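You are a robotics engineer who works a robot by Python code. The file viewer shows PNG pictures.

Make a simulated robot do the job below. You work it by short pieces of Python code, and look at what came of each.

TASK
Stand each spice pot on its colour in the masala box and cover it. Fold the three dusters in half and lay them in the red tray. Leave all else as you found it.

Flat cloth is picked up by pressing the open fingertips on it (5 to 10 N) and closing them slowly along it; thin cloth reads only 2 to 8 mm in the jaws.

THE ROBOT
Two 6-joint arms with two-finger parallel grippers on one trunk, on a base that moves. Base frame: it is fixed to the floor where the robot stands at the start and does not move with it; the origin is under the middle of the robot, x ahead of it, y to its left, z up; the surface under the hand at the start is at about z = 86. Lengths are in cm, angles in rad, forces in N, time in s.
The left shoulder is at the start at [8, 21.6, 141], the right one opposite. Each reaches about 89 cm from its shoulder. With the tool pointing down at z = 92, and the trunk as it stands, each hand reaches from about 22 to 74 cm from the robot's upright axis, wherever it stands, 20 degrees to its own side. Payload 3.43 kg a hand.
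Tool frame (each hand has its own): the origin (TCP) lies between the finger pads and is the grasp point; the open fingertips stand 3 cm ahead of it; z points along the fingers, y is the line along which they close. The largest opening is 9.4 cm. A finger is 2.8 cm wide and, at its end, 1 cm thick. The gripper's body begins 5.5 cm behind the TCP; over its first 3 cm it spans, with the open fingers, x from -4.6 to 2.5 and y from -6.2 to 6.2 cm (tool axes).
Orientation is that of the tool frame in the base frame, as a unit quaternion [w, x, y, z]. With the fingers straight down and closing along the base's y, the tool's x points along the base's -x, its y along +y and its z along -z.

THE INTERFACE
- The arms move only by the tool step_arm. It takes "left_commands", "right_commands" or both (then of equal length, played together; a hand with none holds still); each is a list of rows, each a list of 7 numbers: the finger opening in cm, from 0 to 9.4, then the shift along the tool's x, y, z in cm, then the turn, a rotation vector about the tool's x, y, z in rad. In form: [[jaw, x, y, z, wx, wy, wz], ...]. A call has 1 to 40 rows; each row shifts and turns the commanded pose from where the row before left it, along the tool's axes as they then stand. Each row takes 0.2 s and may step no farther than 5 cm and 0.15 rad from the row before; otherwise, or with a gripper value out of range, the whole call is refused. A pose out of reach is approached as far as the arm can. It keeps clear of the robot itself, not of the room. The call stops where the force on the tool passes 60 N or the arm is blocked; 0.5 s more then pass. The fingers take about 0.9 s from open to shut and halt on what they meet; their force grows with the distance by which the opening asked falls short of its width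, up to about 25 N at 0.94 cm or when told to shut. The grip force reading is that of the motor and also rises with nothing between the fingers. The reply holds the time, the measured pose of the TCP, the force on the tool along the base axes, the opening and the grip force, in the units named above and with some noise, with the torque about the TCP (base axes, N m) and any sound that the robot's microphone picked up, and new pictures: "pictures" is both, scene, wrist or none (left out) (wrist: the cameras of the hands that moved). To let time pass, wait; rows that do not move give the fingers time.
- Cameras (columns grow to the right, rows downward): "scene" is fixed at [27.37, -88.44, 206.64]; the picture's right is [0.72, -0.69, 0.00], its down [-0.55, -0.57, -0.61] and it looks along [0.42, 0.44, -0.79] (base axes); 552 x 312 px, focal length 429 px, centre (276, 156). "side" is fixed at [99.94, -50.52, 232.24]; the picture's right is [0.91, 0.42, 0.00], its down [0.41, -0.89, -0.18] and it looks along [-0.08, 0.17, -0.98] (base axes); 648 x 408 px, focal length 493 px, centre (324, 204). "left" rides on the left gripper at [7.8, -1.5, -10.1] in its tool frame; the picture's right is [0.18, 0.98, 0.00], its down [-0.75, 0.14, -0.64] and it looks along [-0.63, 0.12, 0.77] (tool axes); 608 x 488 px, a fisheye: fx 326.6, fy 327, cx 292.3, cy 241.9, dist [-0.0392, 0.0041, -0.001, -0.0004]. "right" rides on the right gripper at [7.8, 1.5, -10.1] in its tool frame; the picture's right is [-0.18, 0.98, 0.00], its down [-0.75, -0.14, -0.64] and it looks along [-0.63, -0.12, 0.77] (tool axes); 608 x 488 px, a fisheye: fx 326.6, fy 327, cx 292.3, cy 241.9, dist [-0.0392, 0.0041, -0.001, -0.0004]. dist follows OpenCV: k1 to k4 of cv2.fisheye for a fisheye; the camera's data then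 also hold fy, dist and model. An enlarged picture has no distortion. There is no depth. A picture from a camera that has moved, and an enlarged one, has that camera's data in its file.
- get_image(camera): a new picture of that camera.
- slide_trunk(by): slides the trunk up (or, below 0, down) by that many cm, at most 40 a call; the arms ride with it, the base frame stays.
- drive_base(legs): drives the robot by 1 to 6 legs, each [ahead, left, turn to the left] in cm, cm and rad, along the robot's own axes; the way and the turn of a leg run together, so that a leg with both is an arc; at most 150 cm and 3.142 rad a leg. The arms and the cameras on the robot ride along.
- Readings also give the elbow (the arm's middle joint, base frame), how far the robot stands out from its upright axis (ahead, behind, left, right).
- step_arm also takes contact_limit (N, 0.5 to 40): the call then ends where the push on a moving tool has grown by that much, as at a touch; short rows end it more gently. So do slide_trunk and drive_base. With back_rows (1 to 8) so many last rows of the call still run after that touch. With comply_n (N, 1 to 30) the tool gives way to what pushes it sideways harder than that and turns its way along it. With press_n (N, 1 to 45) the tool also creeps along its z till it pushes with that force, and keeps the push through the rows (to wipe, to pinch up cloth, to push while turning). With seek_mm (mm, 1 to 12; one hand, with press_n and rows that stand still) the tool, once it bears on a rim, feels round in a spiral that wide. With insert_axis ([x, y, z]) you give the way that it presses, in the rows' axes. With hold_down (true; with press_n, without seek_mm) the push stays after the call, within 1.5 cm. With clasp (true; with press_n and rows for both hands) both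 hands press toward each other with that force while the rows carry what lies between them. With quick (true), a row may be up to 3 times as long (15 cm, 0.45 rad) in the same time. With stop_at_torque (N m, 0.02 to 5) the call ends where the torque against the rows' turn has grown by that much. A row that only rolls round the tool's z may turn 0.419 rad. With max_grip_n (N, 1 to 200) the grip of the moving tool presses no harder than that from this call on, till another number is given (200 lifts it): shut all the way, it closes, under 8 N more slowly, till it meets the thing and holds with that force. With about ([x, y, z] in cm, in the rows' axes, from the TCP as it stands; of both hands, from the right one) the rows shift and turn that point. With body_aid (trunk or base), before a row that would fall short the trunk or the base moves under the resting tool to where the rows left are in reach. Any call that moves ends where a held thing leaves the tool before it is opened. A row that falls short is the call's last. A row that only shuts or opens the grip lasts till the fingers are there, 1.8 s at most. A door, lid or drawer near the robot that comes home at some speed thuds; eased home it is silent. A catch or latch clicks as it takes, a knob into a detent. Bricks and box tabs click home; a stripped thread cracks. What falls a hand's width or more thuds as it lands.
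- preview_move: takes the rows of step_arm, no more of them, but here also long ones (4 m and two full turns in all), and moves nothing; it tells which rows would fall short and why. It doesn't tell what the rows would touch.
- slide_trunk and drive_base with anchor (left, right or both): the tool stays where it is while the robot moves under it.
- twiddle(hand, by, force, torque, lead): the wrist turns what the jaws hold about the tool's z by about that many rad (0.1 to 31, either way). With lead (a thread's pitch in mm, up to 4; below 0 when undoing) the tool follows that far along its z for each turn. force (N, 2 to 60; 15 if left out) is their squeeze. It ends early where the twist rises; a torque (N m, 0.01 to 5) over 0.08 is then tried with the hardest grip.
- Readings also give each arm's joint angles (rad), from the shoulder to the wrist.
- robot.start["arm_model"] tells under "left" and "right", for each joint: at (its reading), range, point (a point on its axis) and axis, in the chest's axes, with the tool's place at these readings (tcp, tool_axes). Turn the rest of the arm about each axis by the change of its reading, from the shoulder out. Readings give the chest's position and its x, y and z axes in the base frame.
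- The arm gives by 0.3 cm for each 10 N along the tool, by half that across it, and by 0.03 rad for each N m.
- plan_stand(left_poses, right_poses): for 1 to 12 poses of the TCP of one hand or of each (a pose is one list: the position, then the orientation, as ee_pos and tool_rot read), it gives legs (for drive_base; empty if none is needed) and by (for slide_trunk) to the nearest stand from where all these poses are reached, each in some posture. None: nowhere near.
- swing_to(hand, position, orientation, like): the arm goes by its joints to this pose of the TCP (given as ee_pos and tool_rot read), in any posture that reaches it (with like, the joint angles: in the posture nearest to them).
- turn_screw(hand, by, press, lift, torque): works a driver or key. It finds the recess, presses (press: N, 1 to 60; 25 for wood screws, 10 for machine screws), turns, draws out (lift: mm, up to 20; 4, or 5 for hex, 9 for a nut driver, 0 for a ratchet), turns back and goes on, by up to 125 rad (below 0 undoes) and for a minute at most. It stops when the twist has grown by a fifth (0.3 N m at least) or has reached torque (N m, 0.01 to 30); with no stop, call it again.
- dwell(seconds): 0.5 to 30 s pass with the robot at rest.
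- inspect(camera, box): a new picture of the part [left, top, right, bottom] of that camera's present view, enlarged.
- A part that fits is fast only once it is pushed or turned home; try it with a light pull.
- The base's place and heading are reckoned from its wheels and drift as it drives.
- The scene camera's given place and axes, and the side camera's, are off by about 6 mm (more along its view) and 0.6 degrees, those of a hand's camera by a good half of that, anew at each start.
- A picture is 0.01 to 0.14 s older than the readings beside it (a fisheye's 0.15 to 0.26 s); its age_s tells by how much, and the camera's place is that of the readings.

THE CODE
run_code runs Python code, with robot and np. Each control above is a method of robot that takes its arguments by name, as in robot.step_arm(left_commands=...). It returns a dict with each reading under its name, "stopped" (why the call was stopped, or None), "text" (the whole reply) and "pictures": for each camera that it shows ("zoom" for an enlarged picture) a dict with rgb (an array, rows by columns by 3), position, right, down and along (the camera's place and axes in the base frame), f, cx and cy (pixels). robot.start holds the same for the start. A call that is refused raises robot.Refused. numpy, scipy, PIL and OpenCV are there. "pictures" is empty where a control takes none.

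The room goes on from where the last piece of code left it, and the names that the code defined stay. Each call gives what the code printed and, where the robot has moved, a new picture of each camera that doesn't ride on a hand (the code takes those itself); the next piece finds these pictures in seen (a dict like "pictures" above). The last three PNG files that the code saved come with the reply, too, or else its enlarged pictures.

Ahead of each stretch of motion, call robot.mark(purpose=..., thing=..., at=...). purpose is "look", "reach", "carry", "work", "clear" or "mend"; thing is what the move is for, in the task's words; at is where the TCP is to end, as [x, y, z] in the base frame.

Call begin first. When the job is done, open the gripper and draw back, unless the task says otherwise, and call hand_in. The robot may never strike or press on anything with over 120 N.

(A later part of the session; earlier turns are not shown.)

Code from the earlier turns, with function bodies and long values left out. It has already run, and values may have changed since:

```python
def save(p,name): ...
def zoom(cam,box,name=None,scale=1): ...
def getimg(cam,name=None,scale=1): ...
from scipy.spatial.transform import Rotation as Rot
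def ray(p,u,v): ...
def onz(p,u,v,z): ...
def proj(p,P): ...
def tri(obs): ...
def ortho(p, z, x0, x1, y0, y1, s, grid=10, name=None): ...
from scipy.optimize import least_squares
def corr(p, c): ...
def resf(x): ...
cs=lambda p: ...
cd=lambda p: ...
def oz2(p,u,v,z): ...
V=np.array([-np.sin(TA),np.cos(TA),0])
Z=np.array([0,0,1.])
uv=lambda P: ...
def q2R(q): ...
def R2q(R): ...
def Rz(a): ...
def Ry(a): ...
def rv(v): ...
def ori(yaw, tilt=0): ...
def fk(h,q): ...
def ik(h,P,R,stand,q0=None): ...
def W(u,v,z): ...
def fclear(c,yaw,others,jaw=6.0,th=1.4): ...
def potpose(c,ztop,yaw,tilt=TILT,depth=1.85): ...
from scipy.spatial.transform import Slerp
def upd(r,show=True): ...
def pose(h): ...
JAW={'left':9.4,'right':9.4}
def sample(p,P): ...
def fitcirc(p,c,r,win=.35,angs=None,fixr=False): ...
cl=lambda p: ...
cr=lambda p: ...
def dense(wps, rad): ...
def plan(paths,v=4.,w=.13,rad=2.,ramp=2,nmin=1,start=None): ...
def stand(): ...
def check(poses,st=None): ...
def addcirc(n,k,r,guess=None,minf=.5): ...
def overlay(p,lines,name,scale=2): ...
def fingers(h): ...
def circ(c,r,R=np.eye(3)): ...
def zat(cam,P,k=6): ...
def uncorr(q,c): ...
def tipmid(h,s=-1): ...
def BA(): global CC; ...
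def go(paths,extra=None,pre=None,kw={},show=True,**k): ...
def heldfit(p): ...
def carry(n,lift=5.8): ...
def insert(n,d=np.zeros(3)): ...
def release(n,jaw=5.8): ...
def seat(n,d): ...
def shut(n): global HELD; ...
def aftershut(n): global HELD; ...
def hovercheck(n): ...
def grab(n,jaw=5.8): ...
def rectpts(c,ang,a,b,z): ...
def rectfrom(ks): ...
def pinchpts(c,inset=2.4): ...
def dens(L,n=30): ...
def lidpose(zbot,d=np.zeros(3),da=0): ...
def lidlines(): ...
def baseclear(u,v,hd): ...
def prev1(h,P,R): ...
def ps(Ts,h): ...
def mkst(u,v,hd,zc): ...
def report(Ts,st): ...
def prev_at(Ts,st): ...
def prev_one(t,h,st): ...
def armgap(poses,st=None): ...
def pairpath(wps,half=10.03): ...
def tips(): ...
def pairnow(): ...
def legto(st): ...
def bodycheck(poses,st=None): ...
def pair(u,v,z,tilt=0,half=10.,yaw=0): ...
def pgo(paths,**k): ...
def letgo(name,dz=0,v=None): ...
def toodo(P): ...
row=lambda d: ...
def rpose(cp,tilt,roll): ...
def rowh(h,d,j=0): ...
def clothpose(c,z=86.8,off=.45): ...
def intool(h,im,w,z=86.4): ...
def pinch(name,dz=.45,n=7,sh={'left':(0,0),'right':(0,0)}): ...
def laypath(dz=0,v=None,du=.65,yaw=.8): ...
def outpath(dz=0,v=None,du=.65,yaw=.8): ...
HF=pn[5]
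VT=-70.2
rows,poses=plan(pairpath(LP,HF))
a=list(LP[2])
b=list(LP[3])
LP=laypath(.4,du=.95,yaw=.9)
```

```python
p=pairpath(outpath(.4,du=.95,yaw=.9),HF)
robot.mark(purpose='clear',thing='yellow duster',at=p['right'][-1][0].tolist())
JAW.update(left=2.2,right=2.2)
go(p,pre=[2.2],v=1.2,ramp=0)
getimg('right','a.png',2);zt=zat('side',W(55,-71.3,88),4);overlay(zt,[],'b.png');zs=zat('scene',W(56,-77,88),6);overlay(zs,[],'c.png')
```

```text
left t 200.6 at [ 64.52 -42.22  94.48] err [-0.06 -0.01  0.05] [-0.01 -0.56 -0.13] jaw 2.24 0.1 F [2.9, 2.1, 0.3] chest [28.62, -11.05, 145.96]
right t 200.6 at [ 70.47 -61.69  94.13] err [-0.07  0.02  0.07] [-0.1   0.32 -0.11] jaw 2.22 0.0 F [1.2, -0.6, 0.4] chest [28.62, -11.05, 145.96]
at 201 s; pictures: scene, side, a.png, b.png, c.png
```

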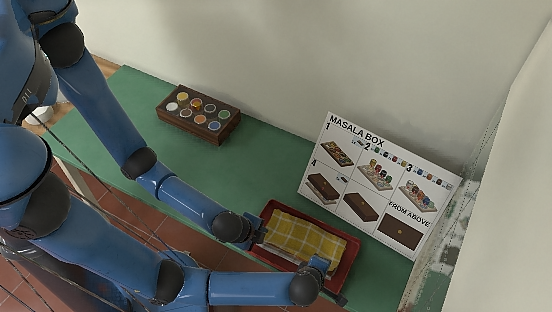

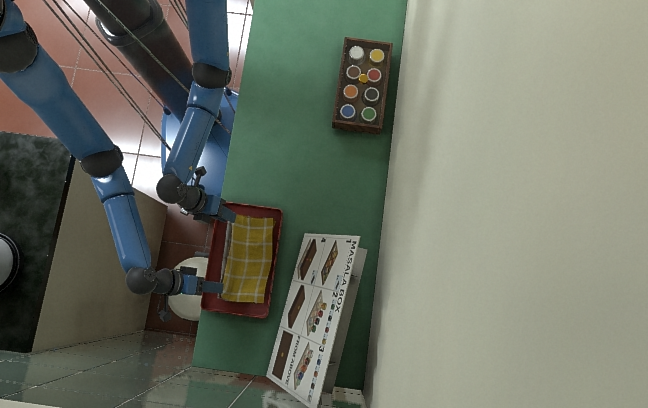

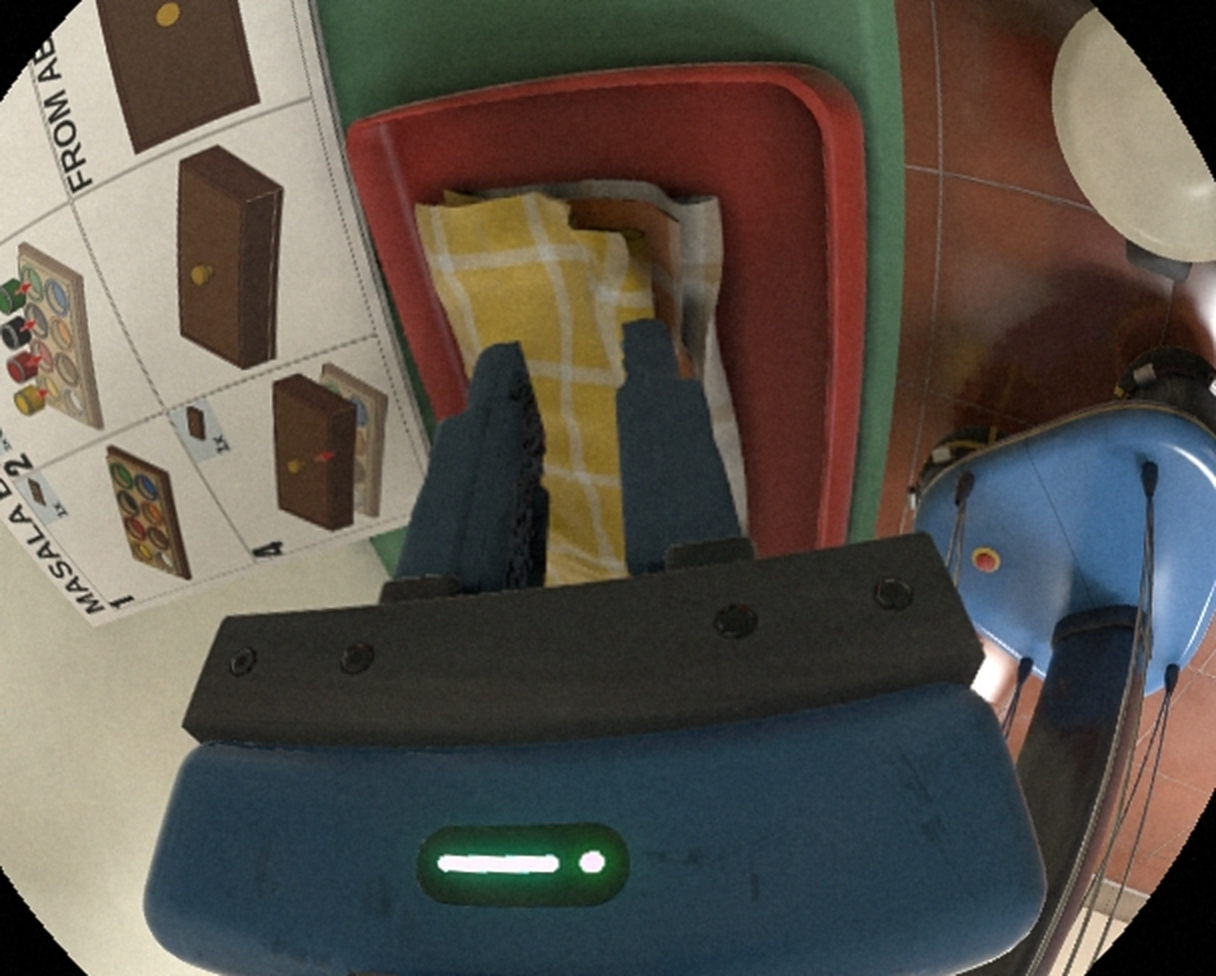

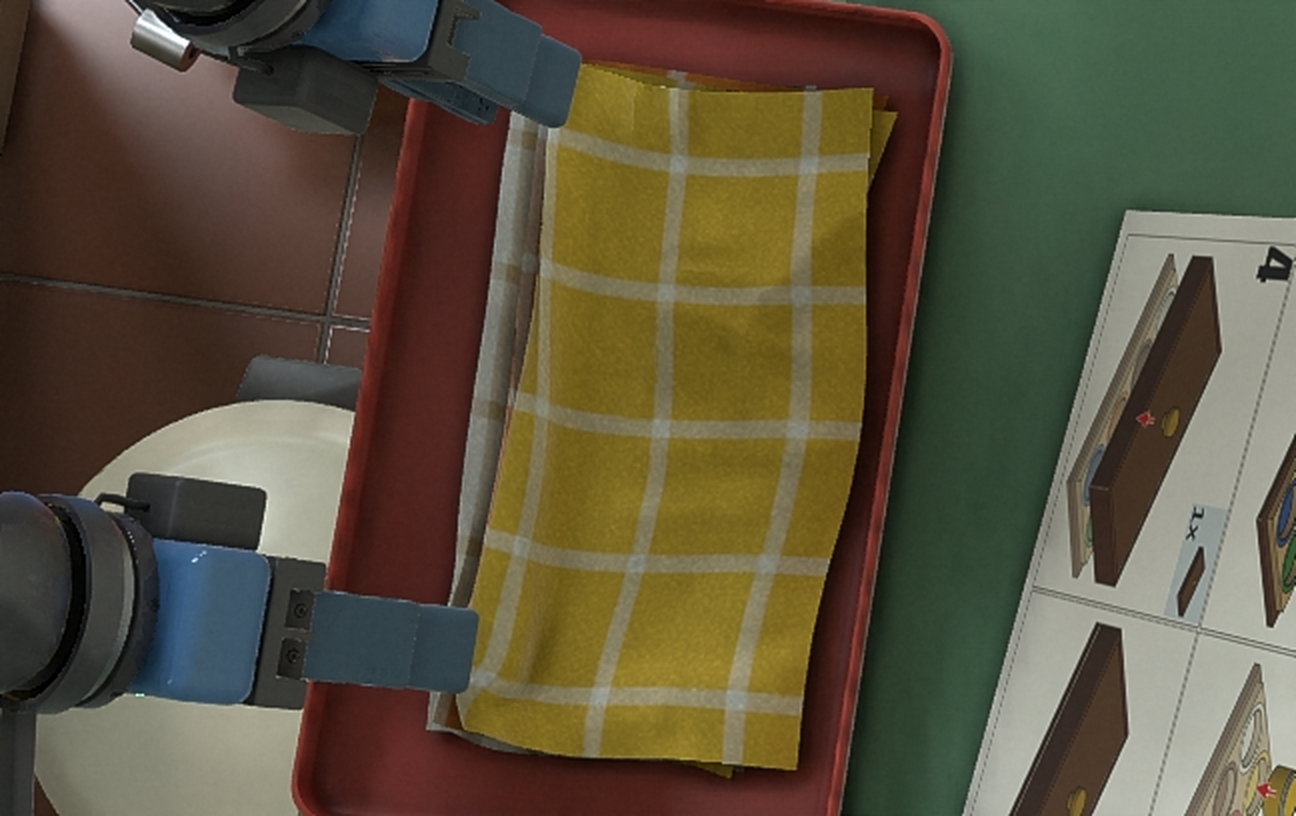

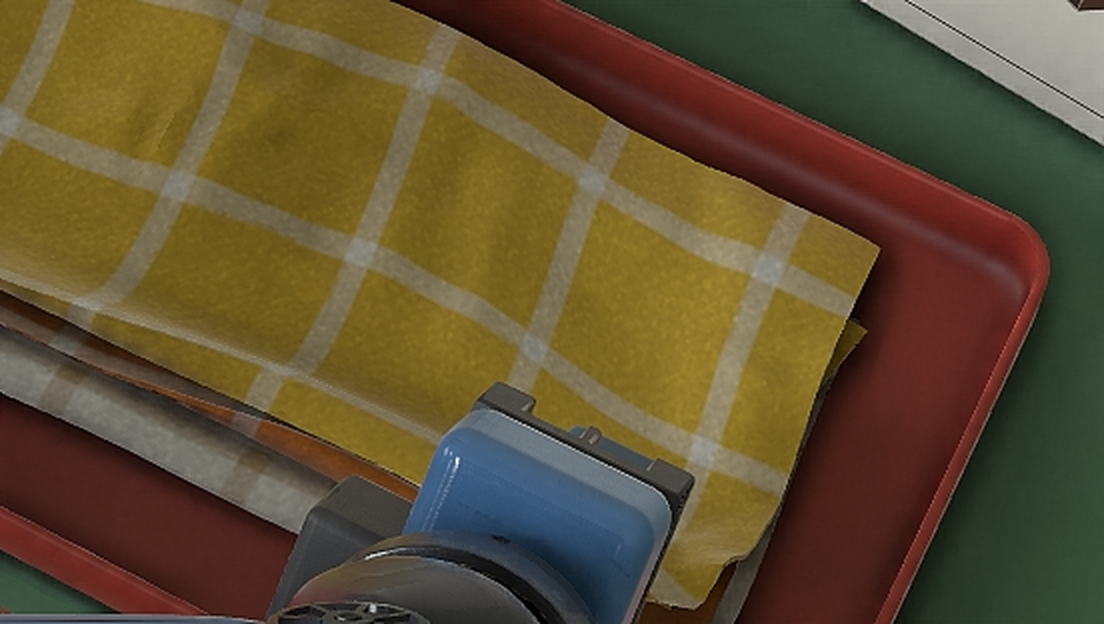

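```python
for n,a,b in[('mid2',(516,548),(283,375)),('mid3',(540,406),(88,302)),('s41',(598,694),(703,453)),('s42',(637,564),(532,347)),('s51',(736,699),(768,268)),('TR',(797,770),(881,247)),('BR',(731,778),(867,331))]:
    X,res=tri([(zt,a[0]/2,a[1]/2),(zs,b[0]/2,b[1]/2)]);print(n,uv(X),X[2].round(2),np.round(res,2))
zoom('right',[195,70,385,230],'a.png',2);zoom('left',[210,85,440,275],'b.png',2)
```

```text
mid2 [ 50.83 -74.47] 90.52 [2.4 2.4]
mid3 [ 50.66 -69.29] 89.67 [2.46 2.46]
s41 [ 54.63 -81.6 ] 87.62 [0.05 0.05]
s42 [ 55.29 -76.76] 87.46 [0.03 0.03]
s51 [ 59.68 -81.12] 88.23 [0.02 0.02]
TR [ 62.1  -83.34] 87.23 [0. 0.]
BR [ 59.78 -83.92] 87.24 [0.01 0.01]
at 201 s; pictures: a.png, b.png
```

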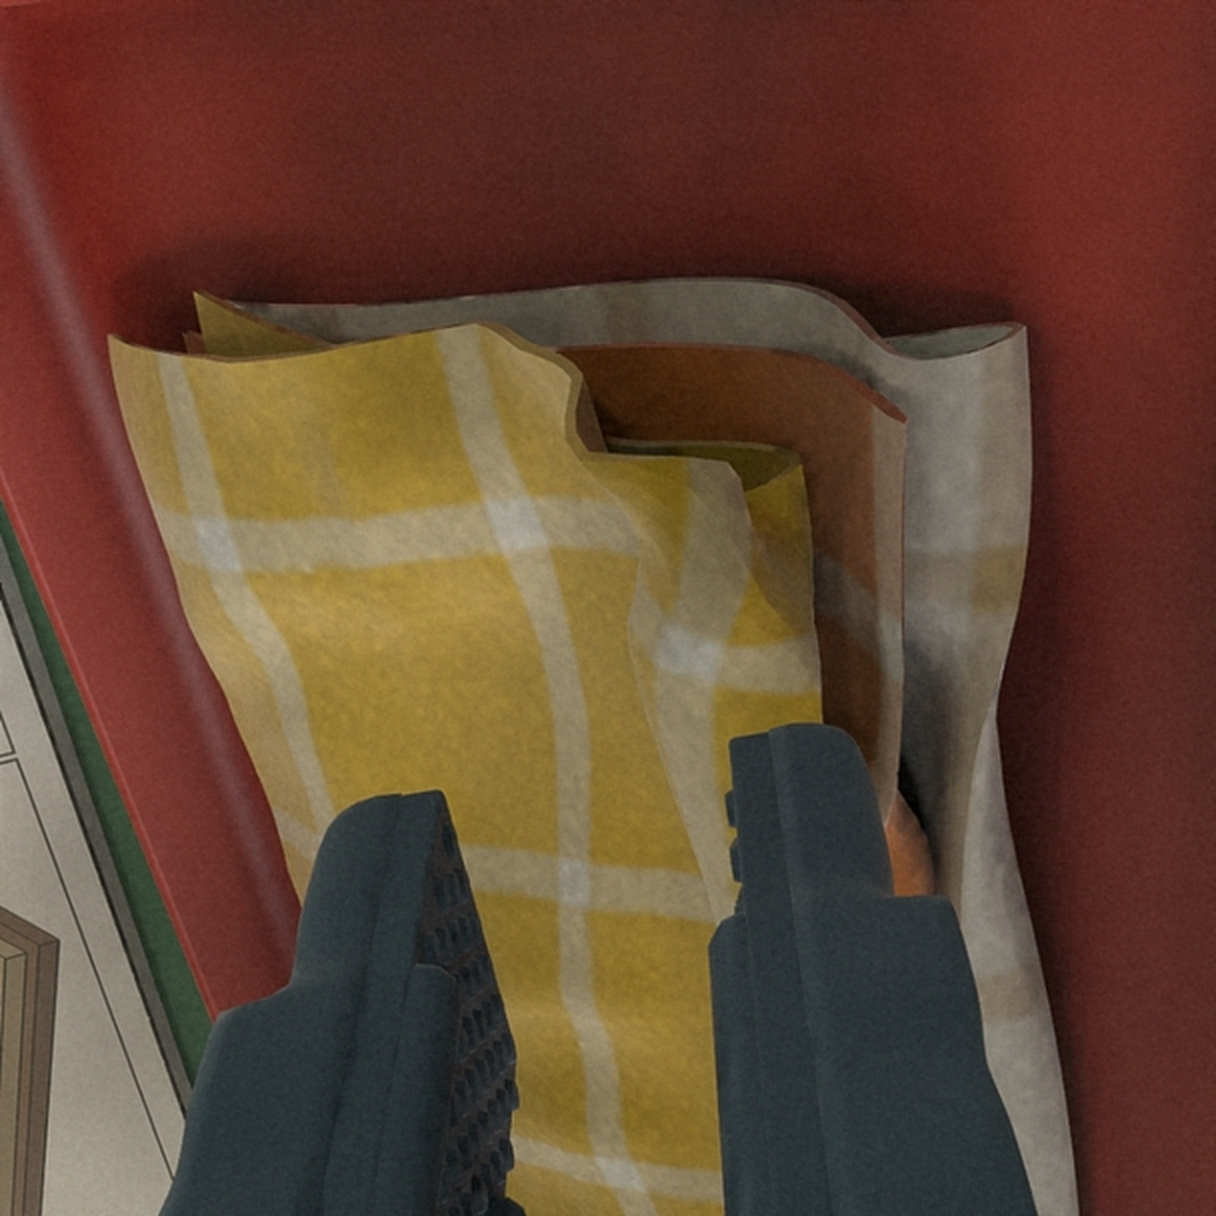

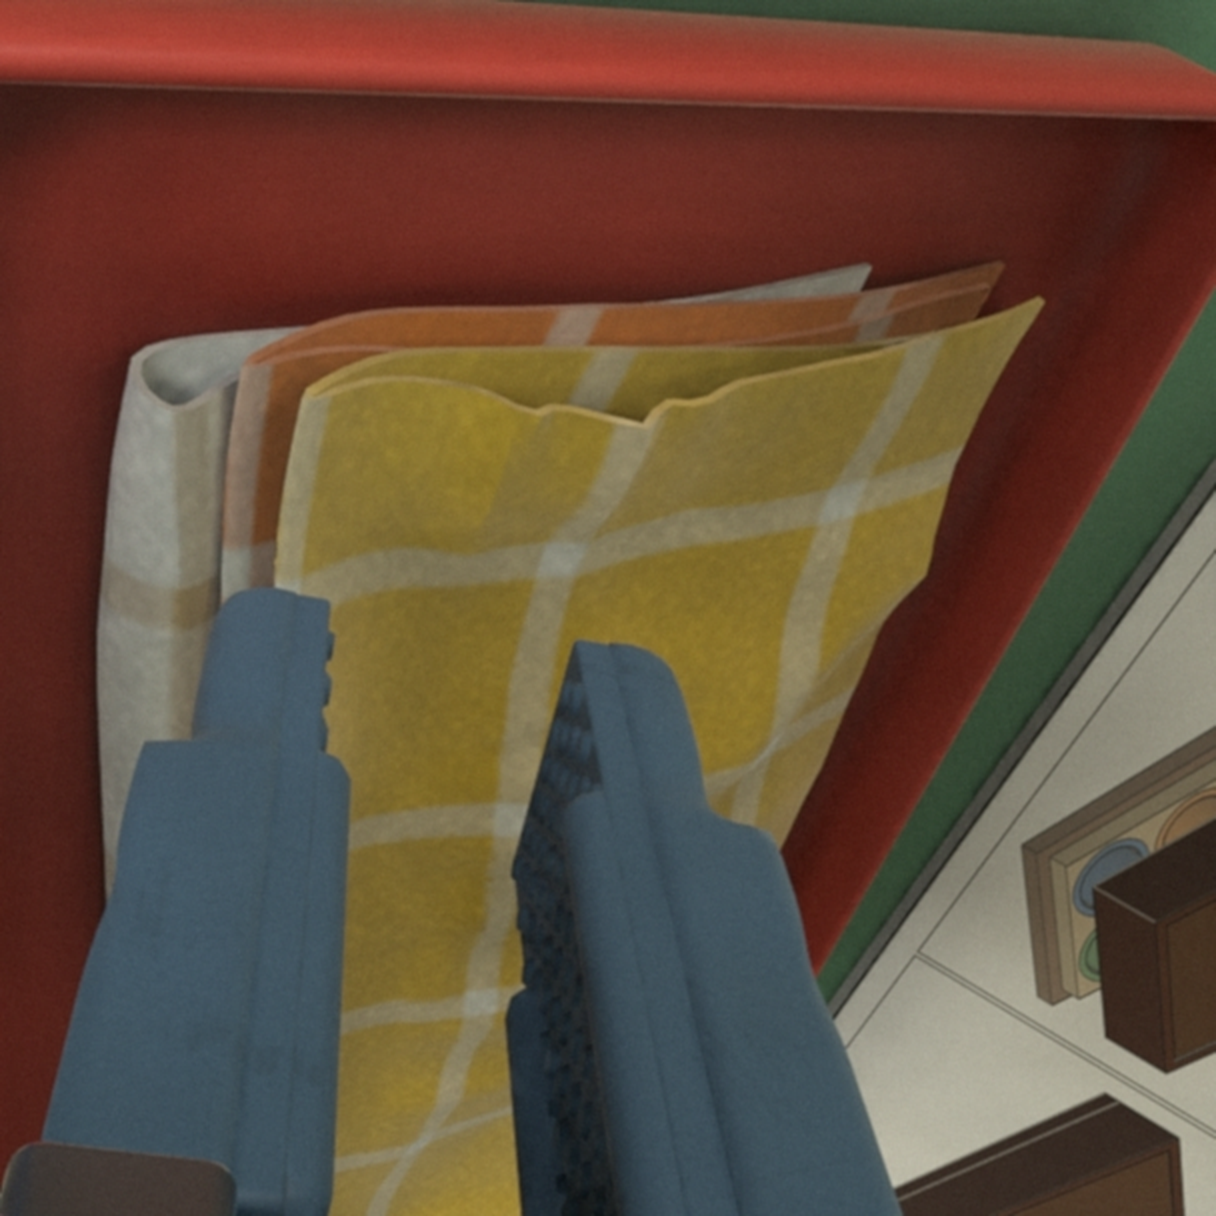

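```python
Rr_=cr(getimg('right'))
for n,a,b in[('mid3',(540,406),(283,375)),('mid4',(545,266),(88,302))]:
    X,res=tri([(zt,a[0]/2,a[1]/2),(zs,b[0]/2,b[1]/2)]);print(n,uv(X),X[2].round(2),np.round(res,2))
zr=cr(zoom('right',[195,70,385,230]))
# offset of the hand camera against the fixed cameras, from points known in both
known=[(W(54.63,-81.6,87.62),(516,522)),(W(55.29,-76.76,87.46),(574,880)),(W(59.68,-81.12,88.0),(218,545)),(W(62.1,-83.34,87.23),(108,335)),(W(59.78,-83.92,87.24),(194,292))]
s=least_squares(lambda d:np.concatenate([proj(zr,P+d)-np.array(w)/2 for P,w in known]),np.zeros(3),loss='soft_l1');print(uv(s.x),s.x[2],s.fun.round(1))
zq=dict(zr);zq['position']=zr['position']-s.x
X,res=tri([(zt,478/2,683/2),(zq,688/2,653/2)]);print('crease',uv(X),X[2],res)
X2,res=tri([(zt,463/2,730/2),(zq,803/2,455/2)]);print('fold end',uv(X2),X2[2],res)
X2,res=tri([(zt,445/2,728/2),(zq,905/2,418/2)]);print('orange fold end',uv(X2),X2[2],res)
for w in[(628,620),(650,730),(690,850),(820,670),(720,470),(925,850)]:
    d=ray(zq,w[0]/2,w[1]/2);o=zq['position'];print(w,[np.r_[uv(Q),Q[2]].round(1) for vv in(-83,-81,-79,-77) for Q in[o+d*(vv-o@V)/(d@V)]])
print(uv(tips()['right']),tips()['right'][2])
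```

```text
mid3 [ 51.14 -71.7 ] 88.59 [0.08 0.08]
mid4 [ 50.54 -66.61] 88.71 [0.05 0.05]
[0.88 0.87] -0.37505194592374425 [-0.2  7.1 -4.1  0.6  5.1 -2.3 -1.1 -1.2  1.9  0. ]
crease [ 50.62 -81.65] 89.40756285238272 [np.float64(0.0054841114130228345), np.float64(0.005484111413027643)]
fold end [ 50.03 -83.25] 88.15521161462961 [np.float64(0.153765096755352), np.float64(0.1537650967553701)]
orange fold end [ 49.28 -83.35] 87.54522075005816 [np.float64(0.07993254402691925), np.float64(0.07993254402690902)]
(628, 620) [array([ 49.4, -83. ,  91.3]), array([ 52.8, -81. ,  87.9]), array([ 56.2, -79. ,  84.5]), array([ 59.5, -77. ,  81.1])]
(650, 730) [array([ 48. , -83. ,  92.7]), array([ 50.9, -81. ,  89.8]), array([ 53.8, -79. ,  86.9]), array([ 56.6, -77. ,  84. ])]
(690, 850) [array([ 46.7, -83. ,  94. ]), array([ 49.1, -81. ,  91.4]), array([ 51.5, -79. ,  88.9]), array([ 53.9, -77. ,  86.4])]
(820, 670) [array([ 47.4, -83. ,  91.5]), array([ 50. , -81. ,  88.2]), array([ 52.7, -79. ,  84.9]), array([ 55.4, -77. ,  81.5])]
(720, 470) [array([ 50.8, -83. ,  88.4]), array([ 54.6, -81. ,  84.1]), array([ 58.4, -79. ,  79.7]), array([ 62.2, -77. ,  75.3])]
(925, 850) [array([ 45.2, -83. ,  93.3]), array([ 47.2, -81. ,  90.6]), array([ 49.1, -79. ,  87.9]), array([ 51.1, -77. ,  85.2])]
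[ 50.33 -80.17] 91.85428356319701
at 201 s; pictures: 374_zoom.png
```

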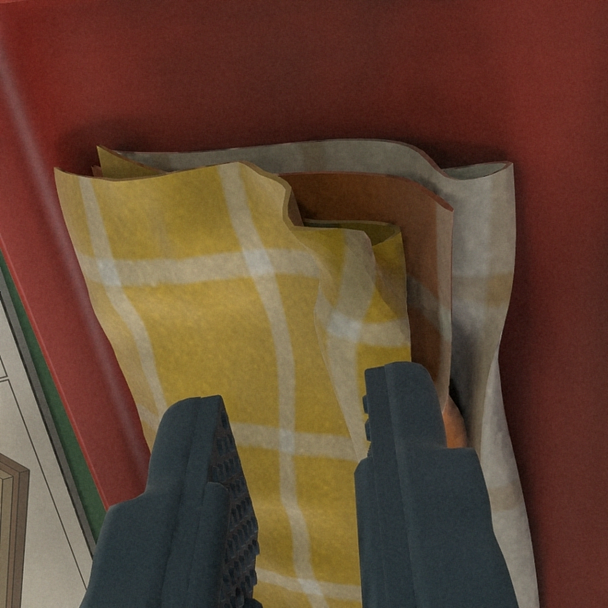

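```python
DO=W(.9,.8,0)
def rtip(u,v,z,t):
    R=pair(0,0,0,(0,t,0),10,.9)['right'][1];return W(u,v,z)+DO-3*R[:,2],R
Lrest=pair(58,-42,95,(8,8,0),10,-35)['left'];Pl,Rl=pose('left')
paths={'left':[(Pl*.2+Lrest[0]*.8+.5*Z,Slerp([0,1],Rot.from_matrix([Rl,Lrest[1]]))(.8).as_matrix(),9.4),Lrest+(9.4,)],
       'right':[rtip(50.5,-81.3,91,20)+(3.4,),rtip(51.0,-81.3,88.6,20)+(3.4,)]}
paths['left'][0]=paths['left'][0][:2]+(4.,)
robot.mark(purpose='mend',thing='yellow duster',at=paths['right'][-1][0].tolist())
pgo(paths,v=3.4,rad=1)
getimg('right','a.png',2);zoom('right',[195,70,385,230],'b.png',2)
```

```text
left 11 rows; err 0.00 margin 0.186 (after first 0.186) elbow 1.35..2.18 elbow z 110 [-0.08 -0.23  0.    2.18 -0.04 -1.82 -1.27]
right 11 rows; err 0.02 margin 0.252 (after first 0.264) elbow 1.07..1.28 elbow z 113 [ 0.08  0.47  0.    1.07  0.29 -1.34 -2.55]
left inward -0.86 elbow-trunk 24.7
right inward -0.23 elbow-trunk 39.1
gap 14.0
left t 203.6 at [ 70.57 -12.68  97.88] err [-0.03  0.03 -0.09] [-0.28  0.42  0.07] jaw 9.39 0.0 F [1.3, -2.9, 1.7] chest [28.62, -11.04, 145.96]
right t 203.6 at [ 73.   -61.21  91.43] err [0.05 0.03 0.01] [-0.16 -0.41  0.03] jaw 3.44 0.0 F [0.1, 0.4, -1.3] chest [28.62, -11.04, 145.96]
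at 204 s; pictures: scene, side, a.png, b.png
```

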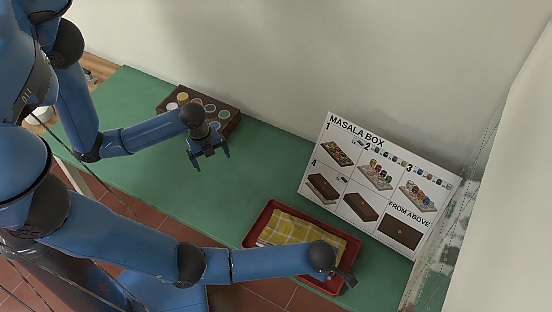

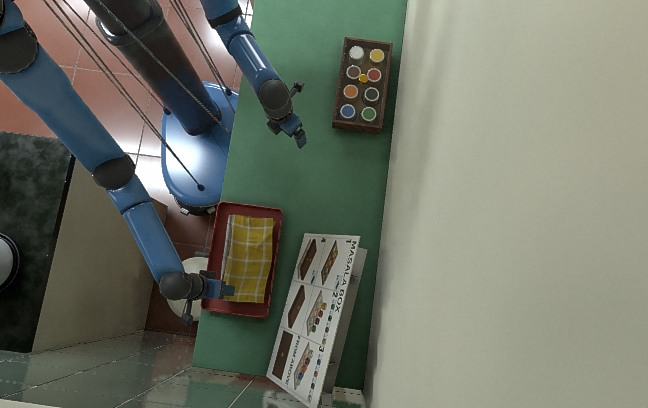

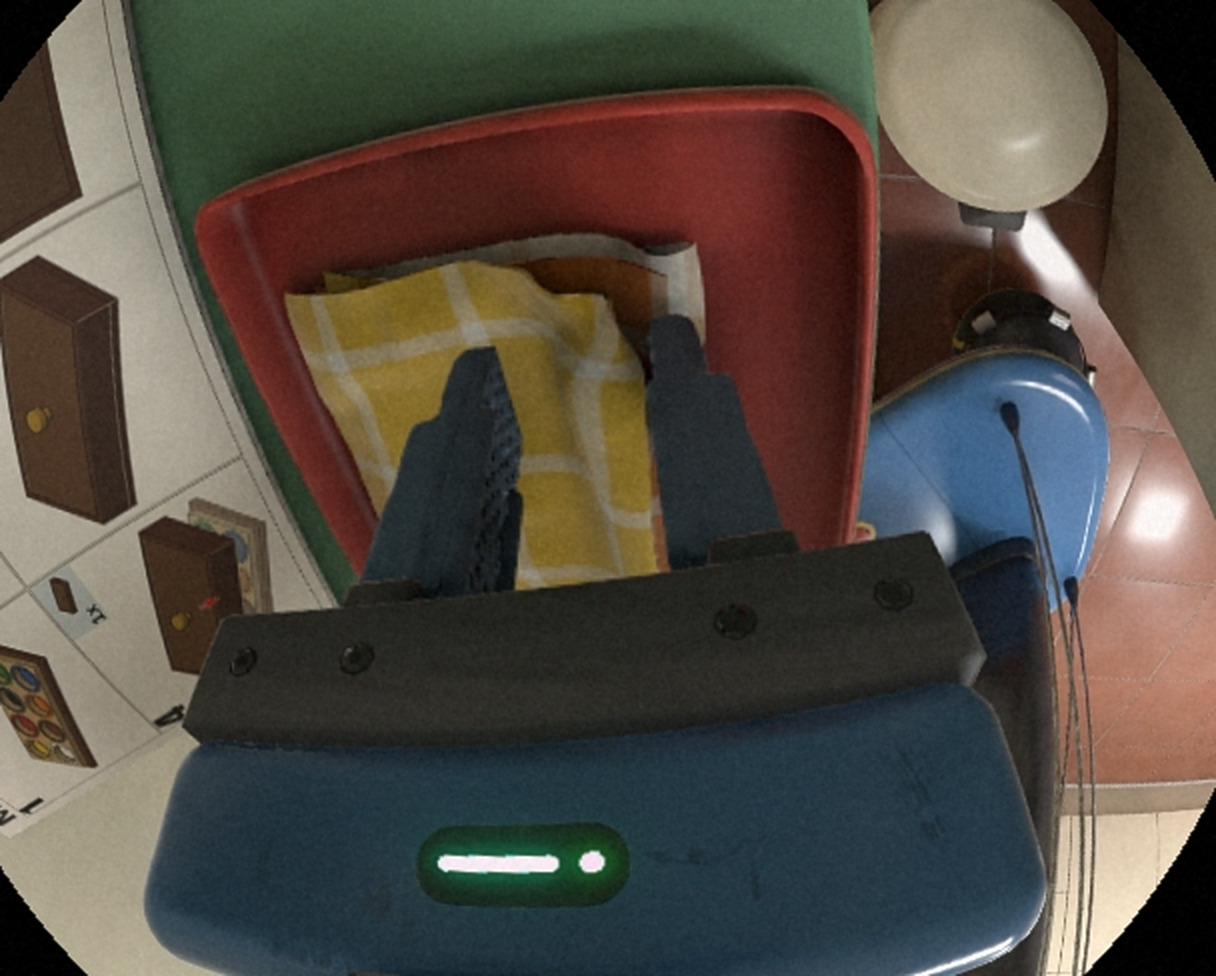

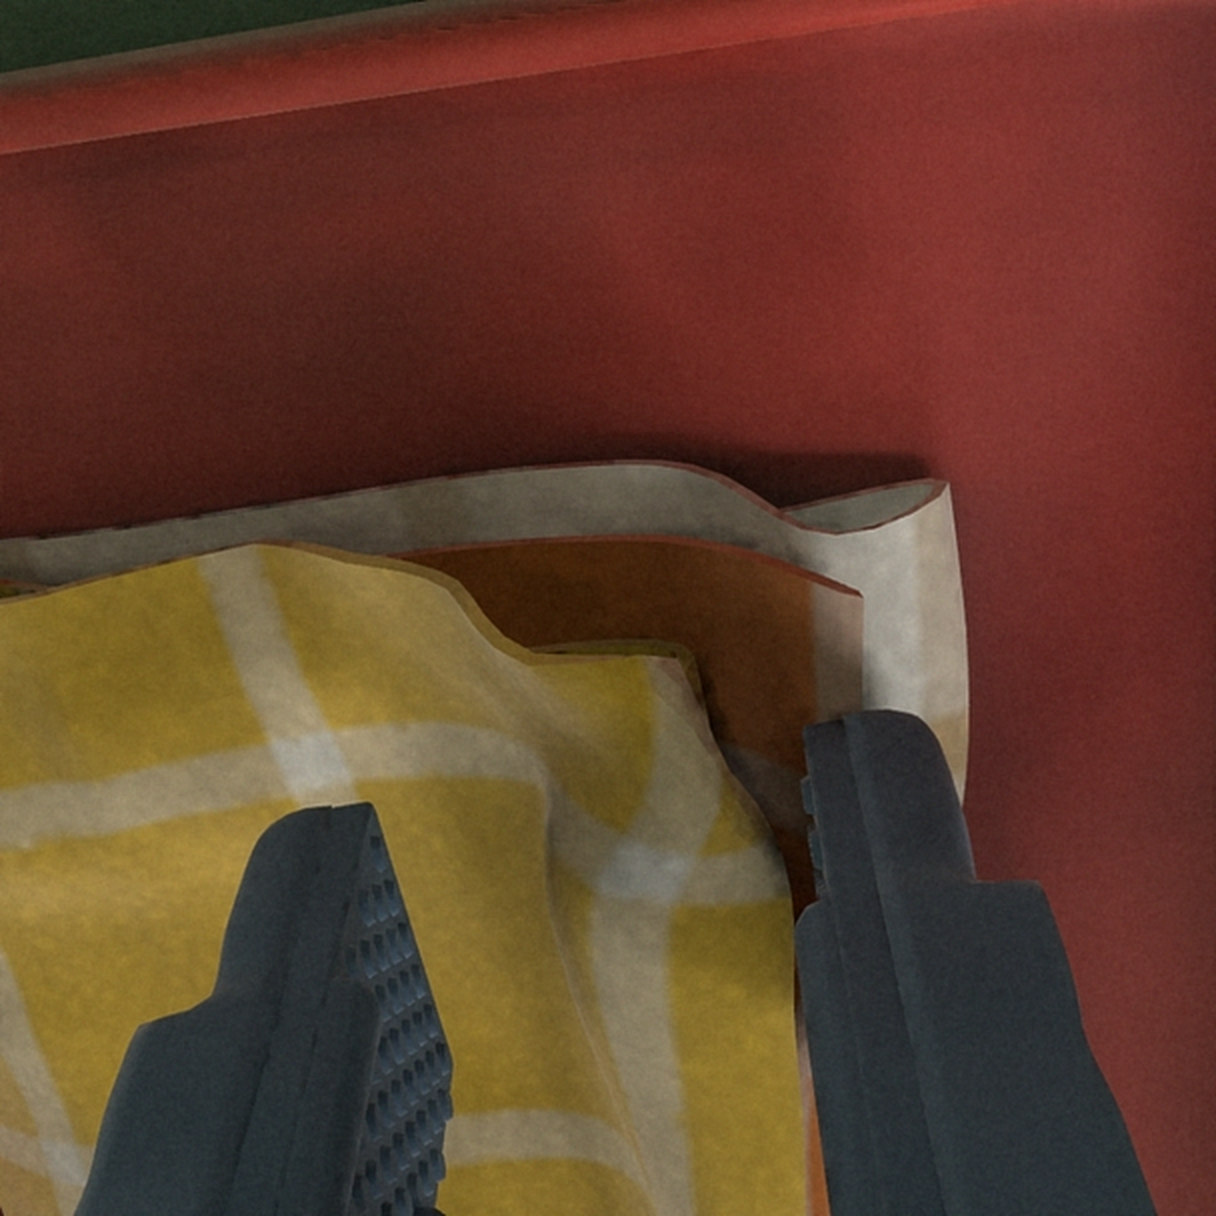

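```python
r=robot.step_arm(right_commands=[[0,0,0,0,0,0,0]])
JAW['right']=0
upd(r,True)
getimg('right','a.png',1.5)
overlay(zat('side',W(55,-71.3,88),3.4),[],'b.png')
overlay(zat('scene',W(55,-76,88),3.4),[],'c.png')
```

```text
time_s: 204.5 | left_ee_pos: [70.57, -12.68, 97.89] | left_wrist_force: [1.5, -3.0, 1.7] | left_mean force: [1.42, -2.93, 1.68] | left_torque: [0.2, 0.27, 0.23] | left_grip_width: 9.39 | left_gripper_force: 0.0 | left_joint angles: [-0.077, -0.229, 0.0, 2.18, -0.037, -1.82, -1.267] | right_ee_pos: [73.03, -61.22, 91.52] | right_wrist_force: [0.4, 0.1, -0.3] | right_mean force: [0.33, 0.17, -0.69] | right_torque: [0.05, -0.17, 0.06] | right_grip_width: 0.25 | right_gripper_force: 24.9 | right_joint angles: [0.08, 0.469, 0.0, 1.073, 0.29, -1.335, -2.553] | right joints allow a turn about the tool's z of: [5.411, -0.349] | trunk travel left (down, up): [-79.1, 4.9] | robot x, y, heading: [28.73, -10.82, -0.538] | chest position: [28.61, -11.02, 145.97]
Traceback (most recent call last):
  File "code76", line 4, in <module>
    getimg('right','a.png',1.5)
    ~~~~~~^^^^^^^^^^^^^^^^^^^^^
  File "code3", line 6, in getimg
    if scale!=1: im=im.resize((im.width*scale,im.height*scale),Image.LANCZOS)
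                    ~~~~~~~~~^^^^^^^^^^^^^^^^^^^^^^^^^^^^^^^^^^^^^^^^^^^^^^^^
TypeError: 'float' object cannot be interpreted as an integer
at 205 s; pictures: scene, side
```

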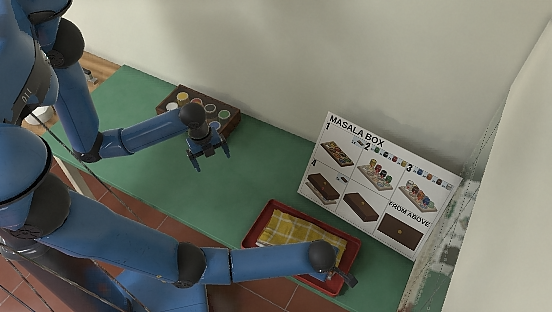

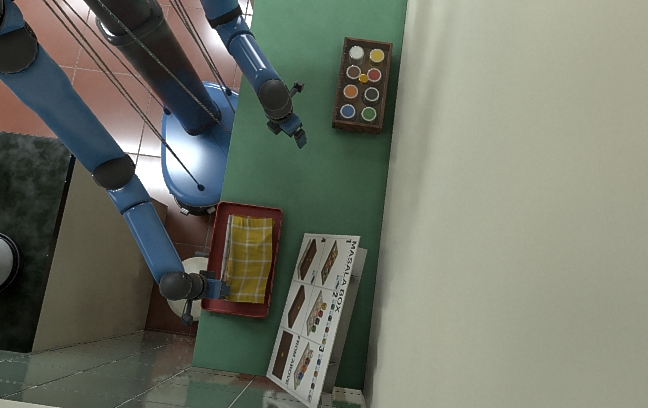

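```python
getimg('right','a.png',2)
overlay(zat('side',W(55,-71.3,88),3.4),[],'b.png')
overlay(zat('scene',W(55,-76,88),3.4),[],'c.png')
print(tips(), JAW)
```

```text
{'left': array([ 70.95, -12.81,  94.92]), 'right': array([ 74.02, -60.9 ,  88.71])} {'left': 9.4, 'right': 0}
at 205 s; pictures: a.png, b.png, c.png
```

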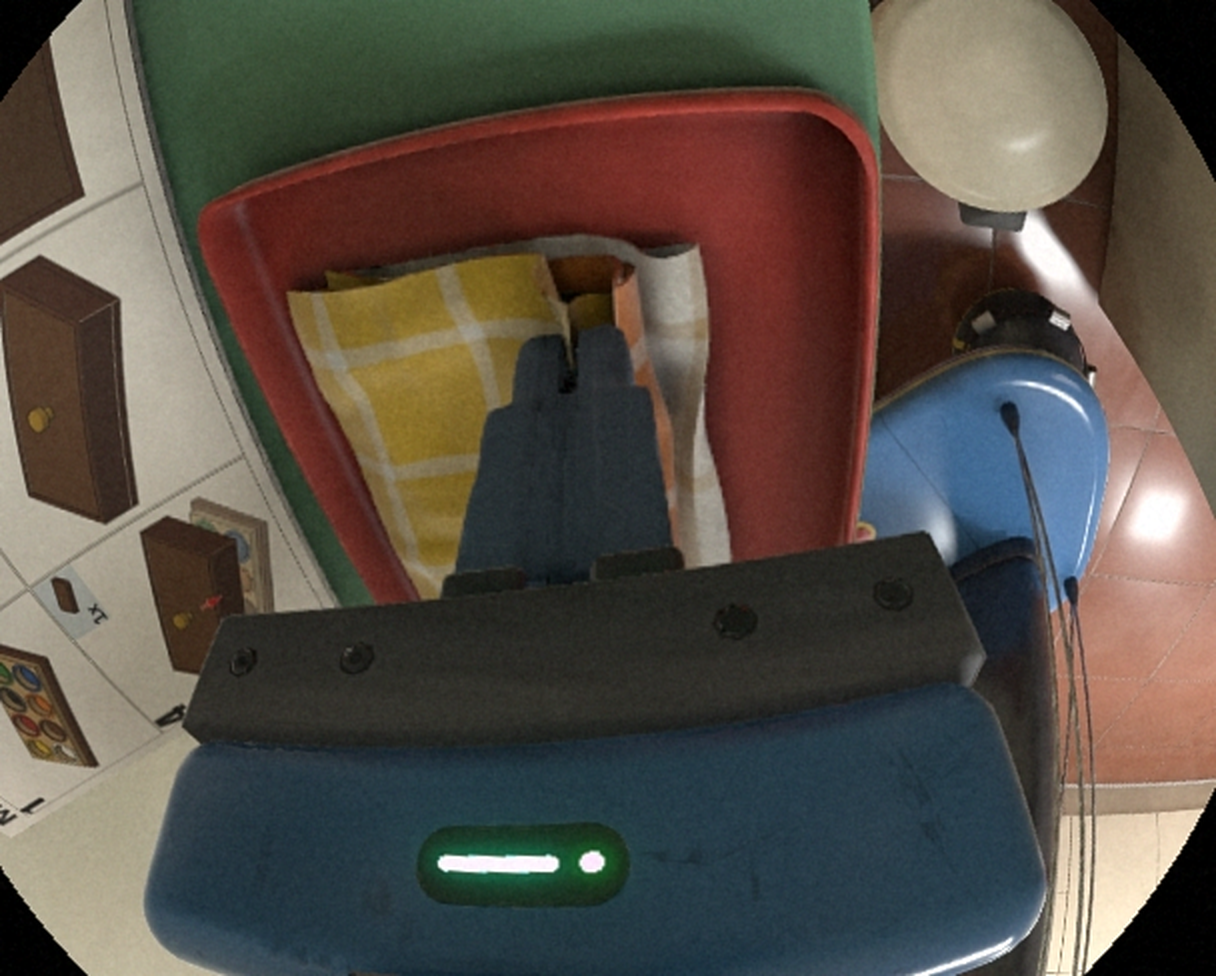

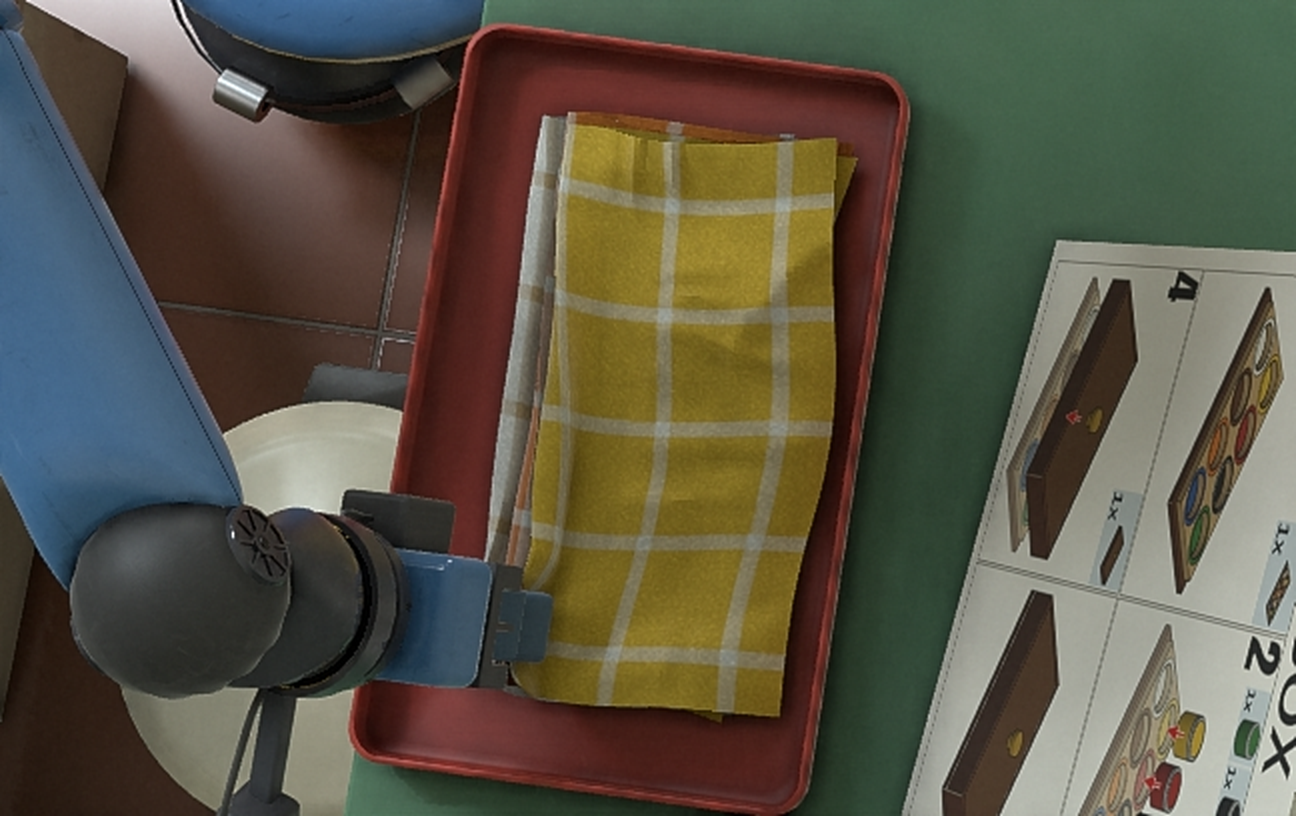

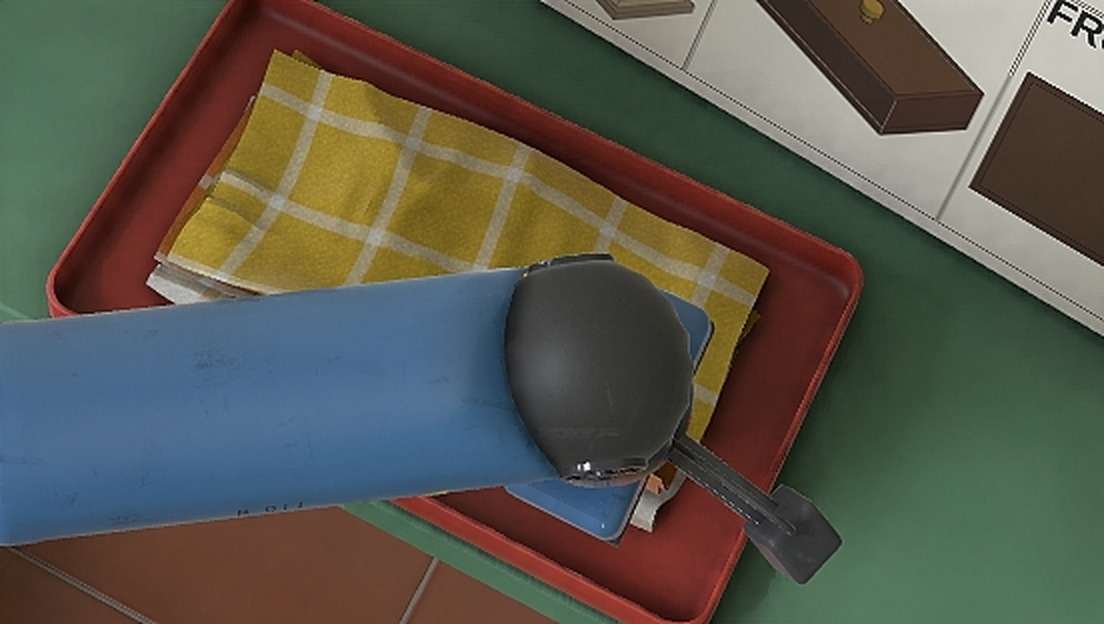

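```python
tg=rtip(48.3,-81.3,89.1,38)
robot.mark(purpose='mend',thing='yellow duster',at=[float(x) for x in tg[0]])
go({'right':[tg+(0,)]},v=.8,w=.08)
getimg('right','a.png',2)
overlay(zat('side',W(55,-71.3,88),3.4),[],'b.png')
overlay(zat('scene',W(55,-76,88),3.4),[],'c.png')
print(tips(), JAW)
```

```text
right t 206.2 at [ 69.55 -62.39  91.4 ] err [-0.05 -0.07 -0.06] [0.24 0.23 0.09] jaw 0.25 25.2 F [0.7, 1.6, -0.1] chest [28.59, -11.02, 145.97]
{'left': array([ 70.94, -12.81,  94.92]), 'right': array([ 71.29, -61.79,  89.03])} {'left': 9.4, 'right': 0.0}
at 206 s; pictures: scene, side, a.png, b.png, c.png
```

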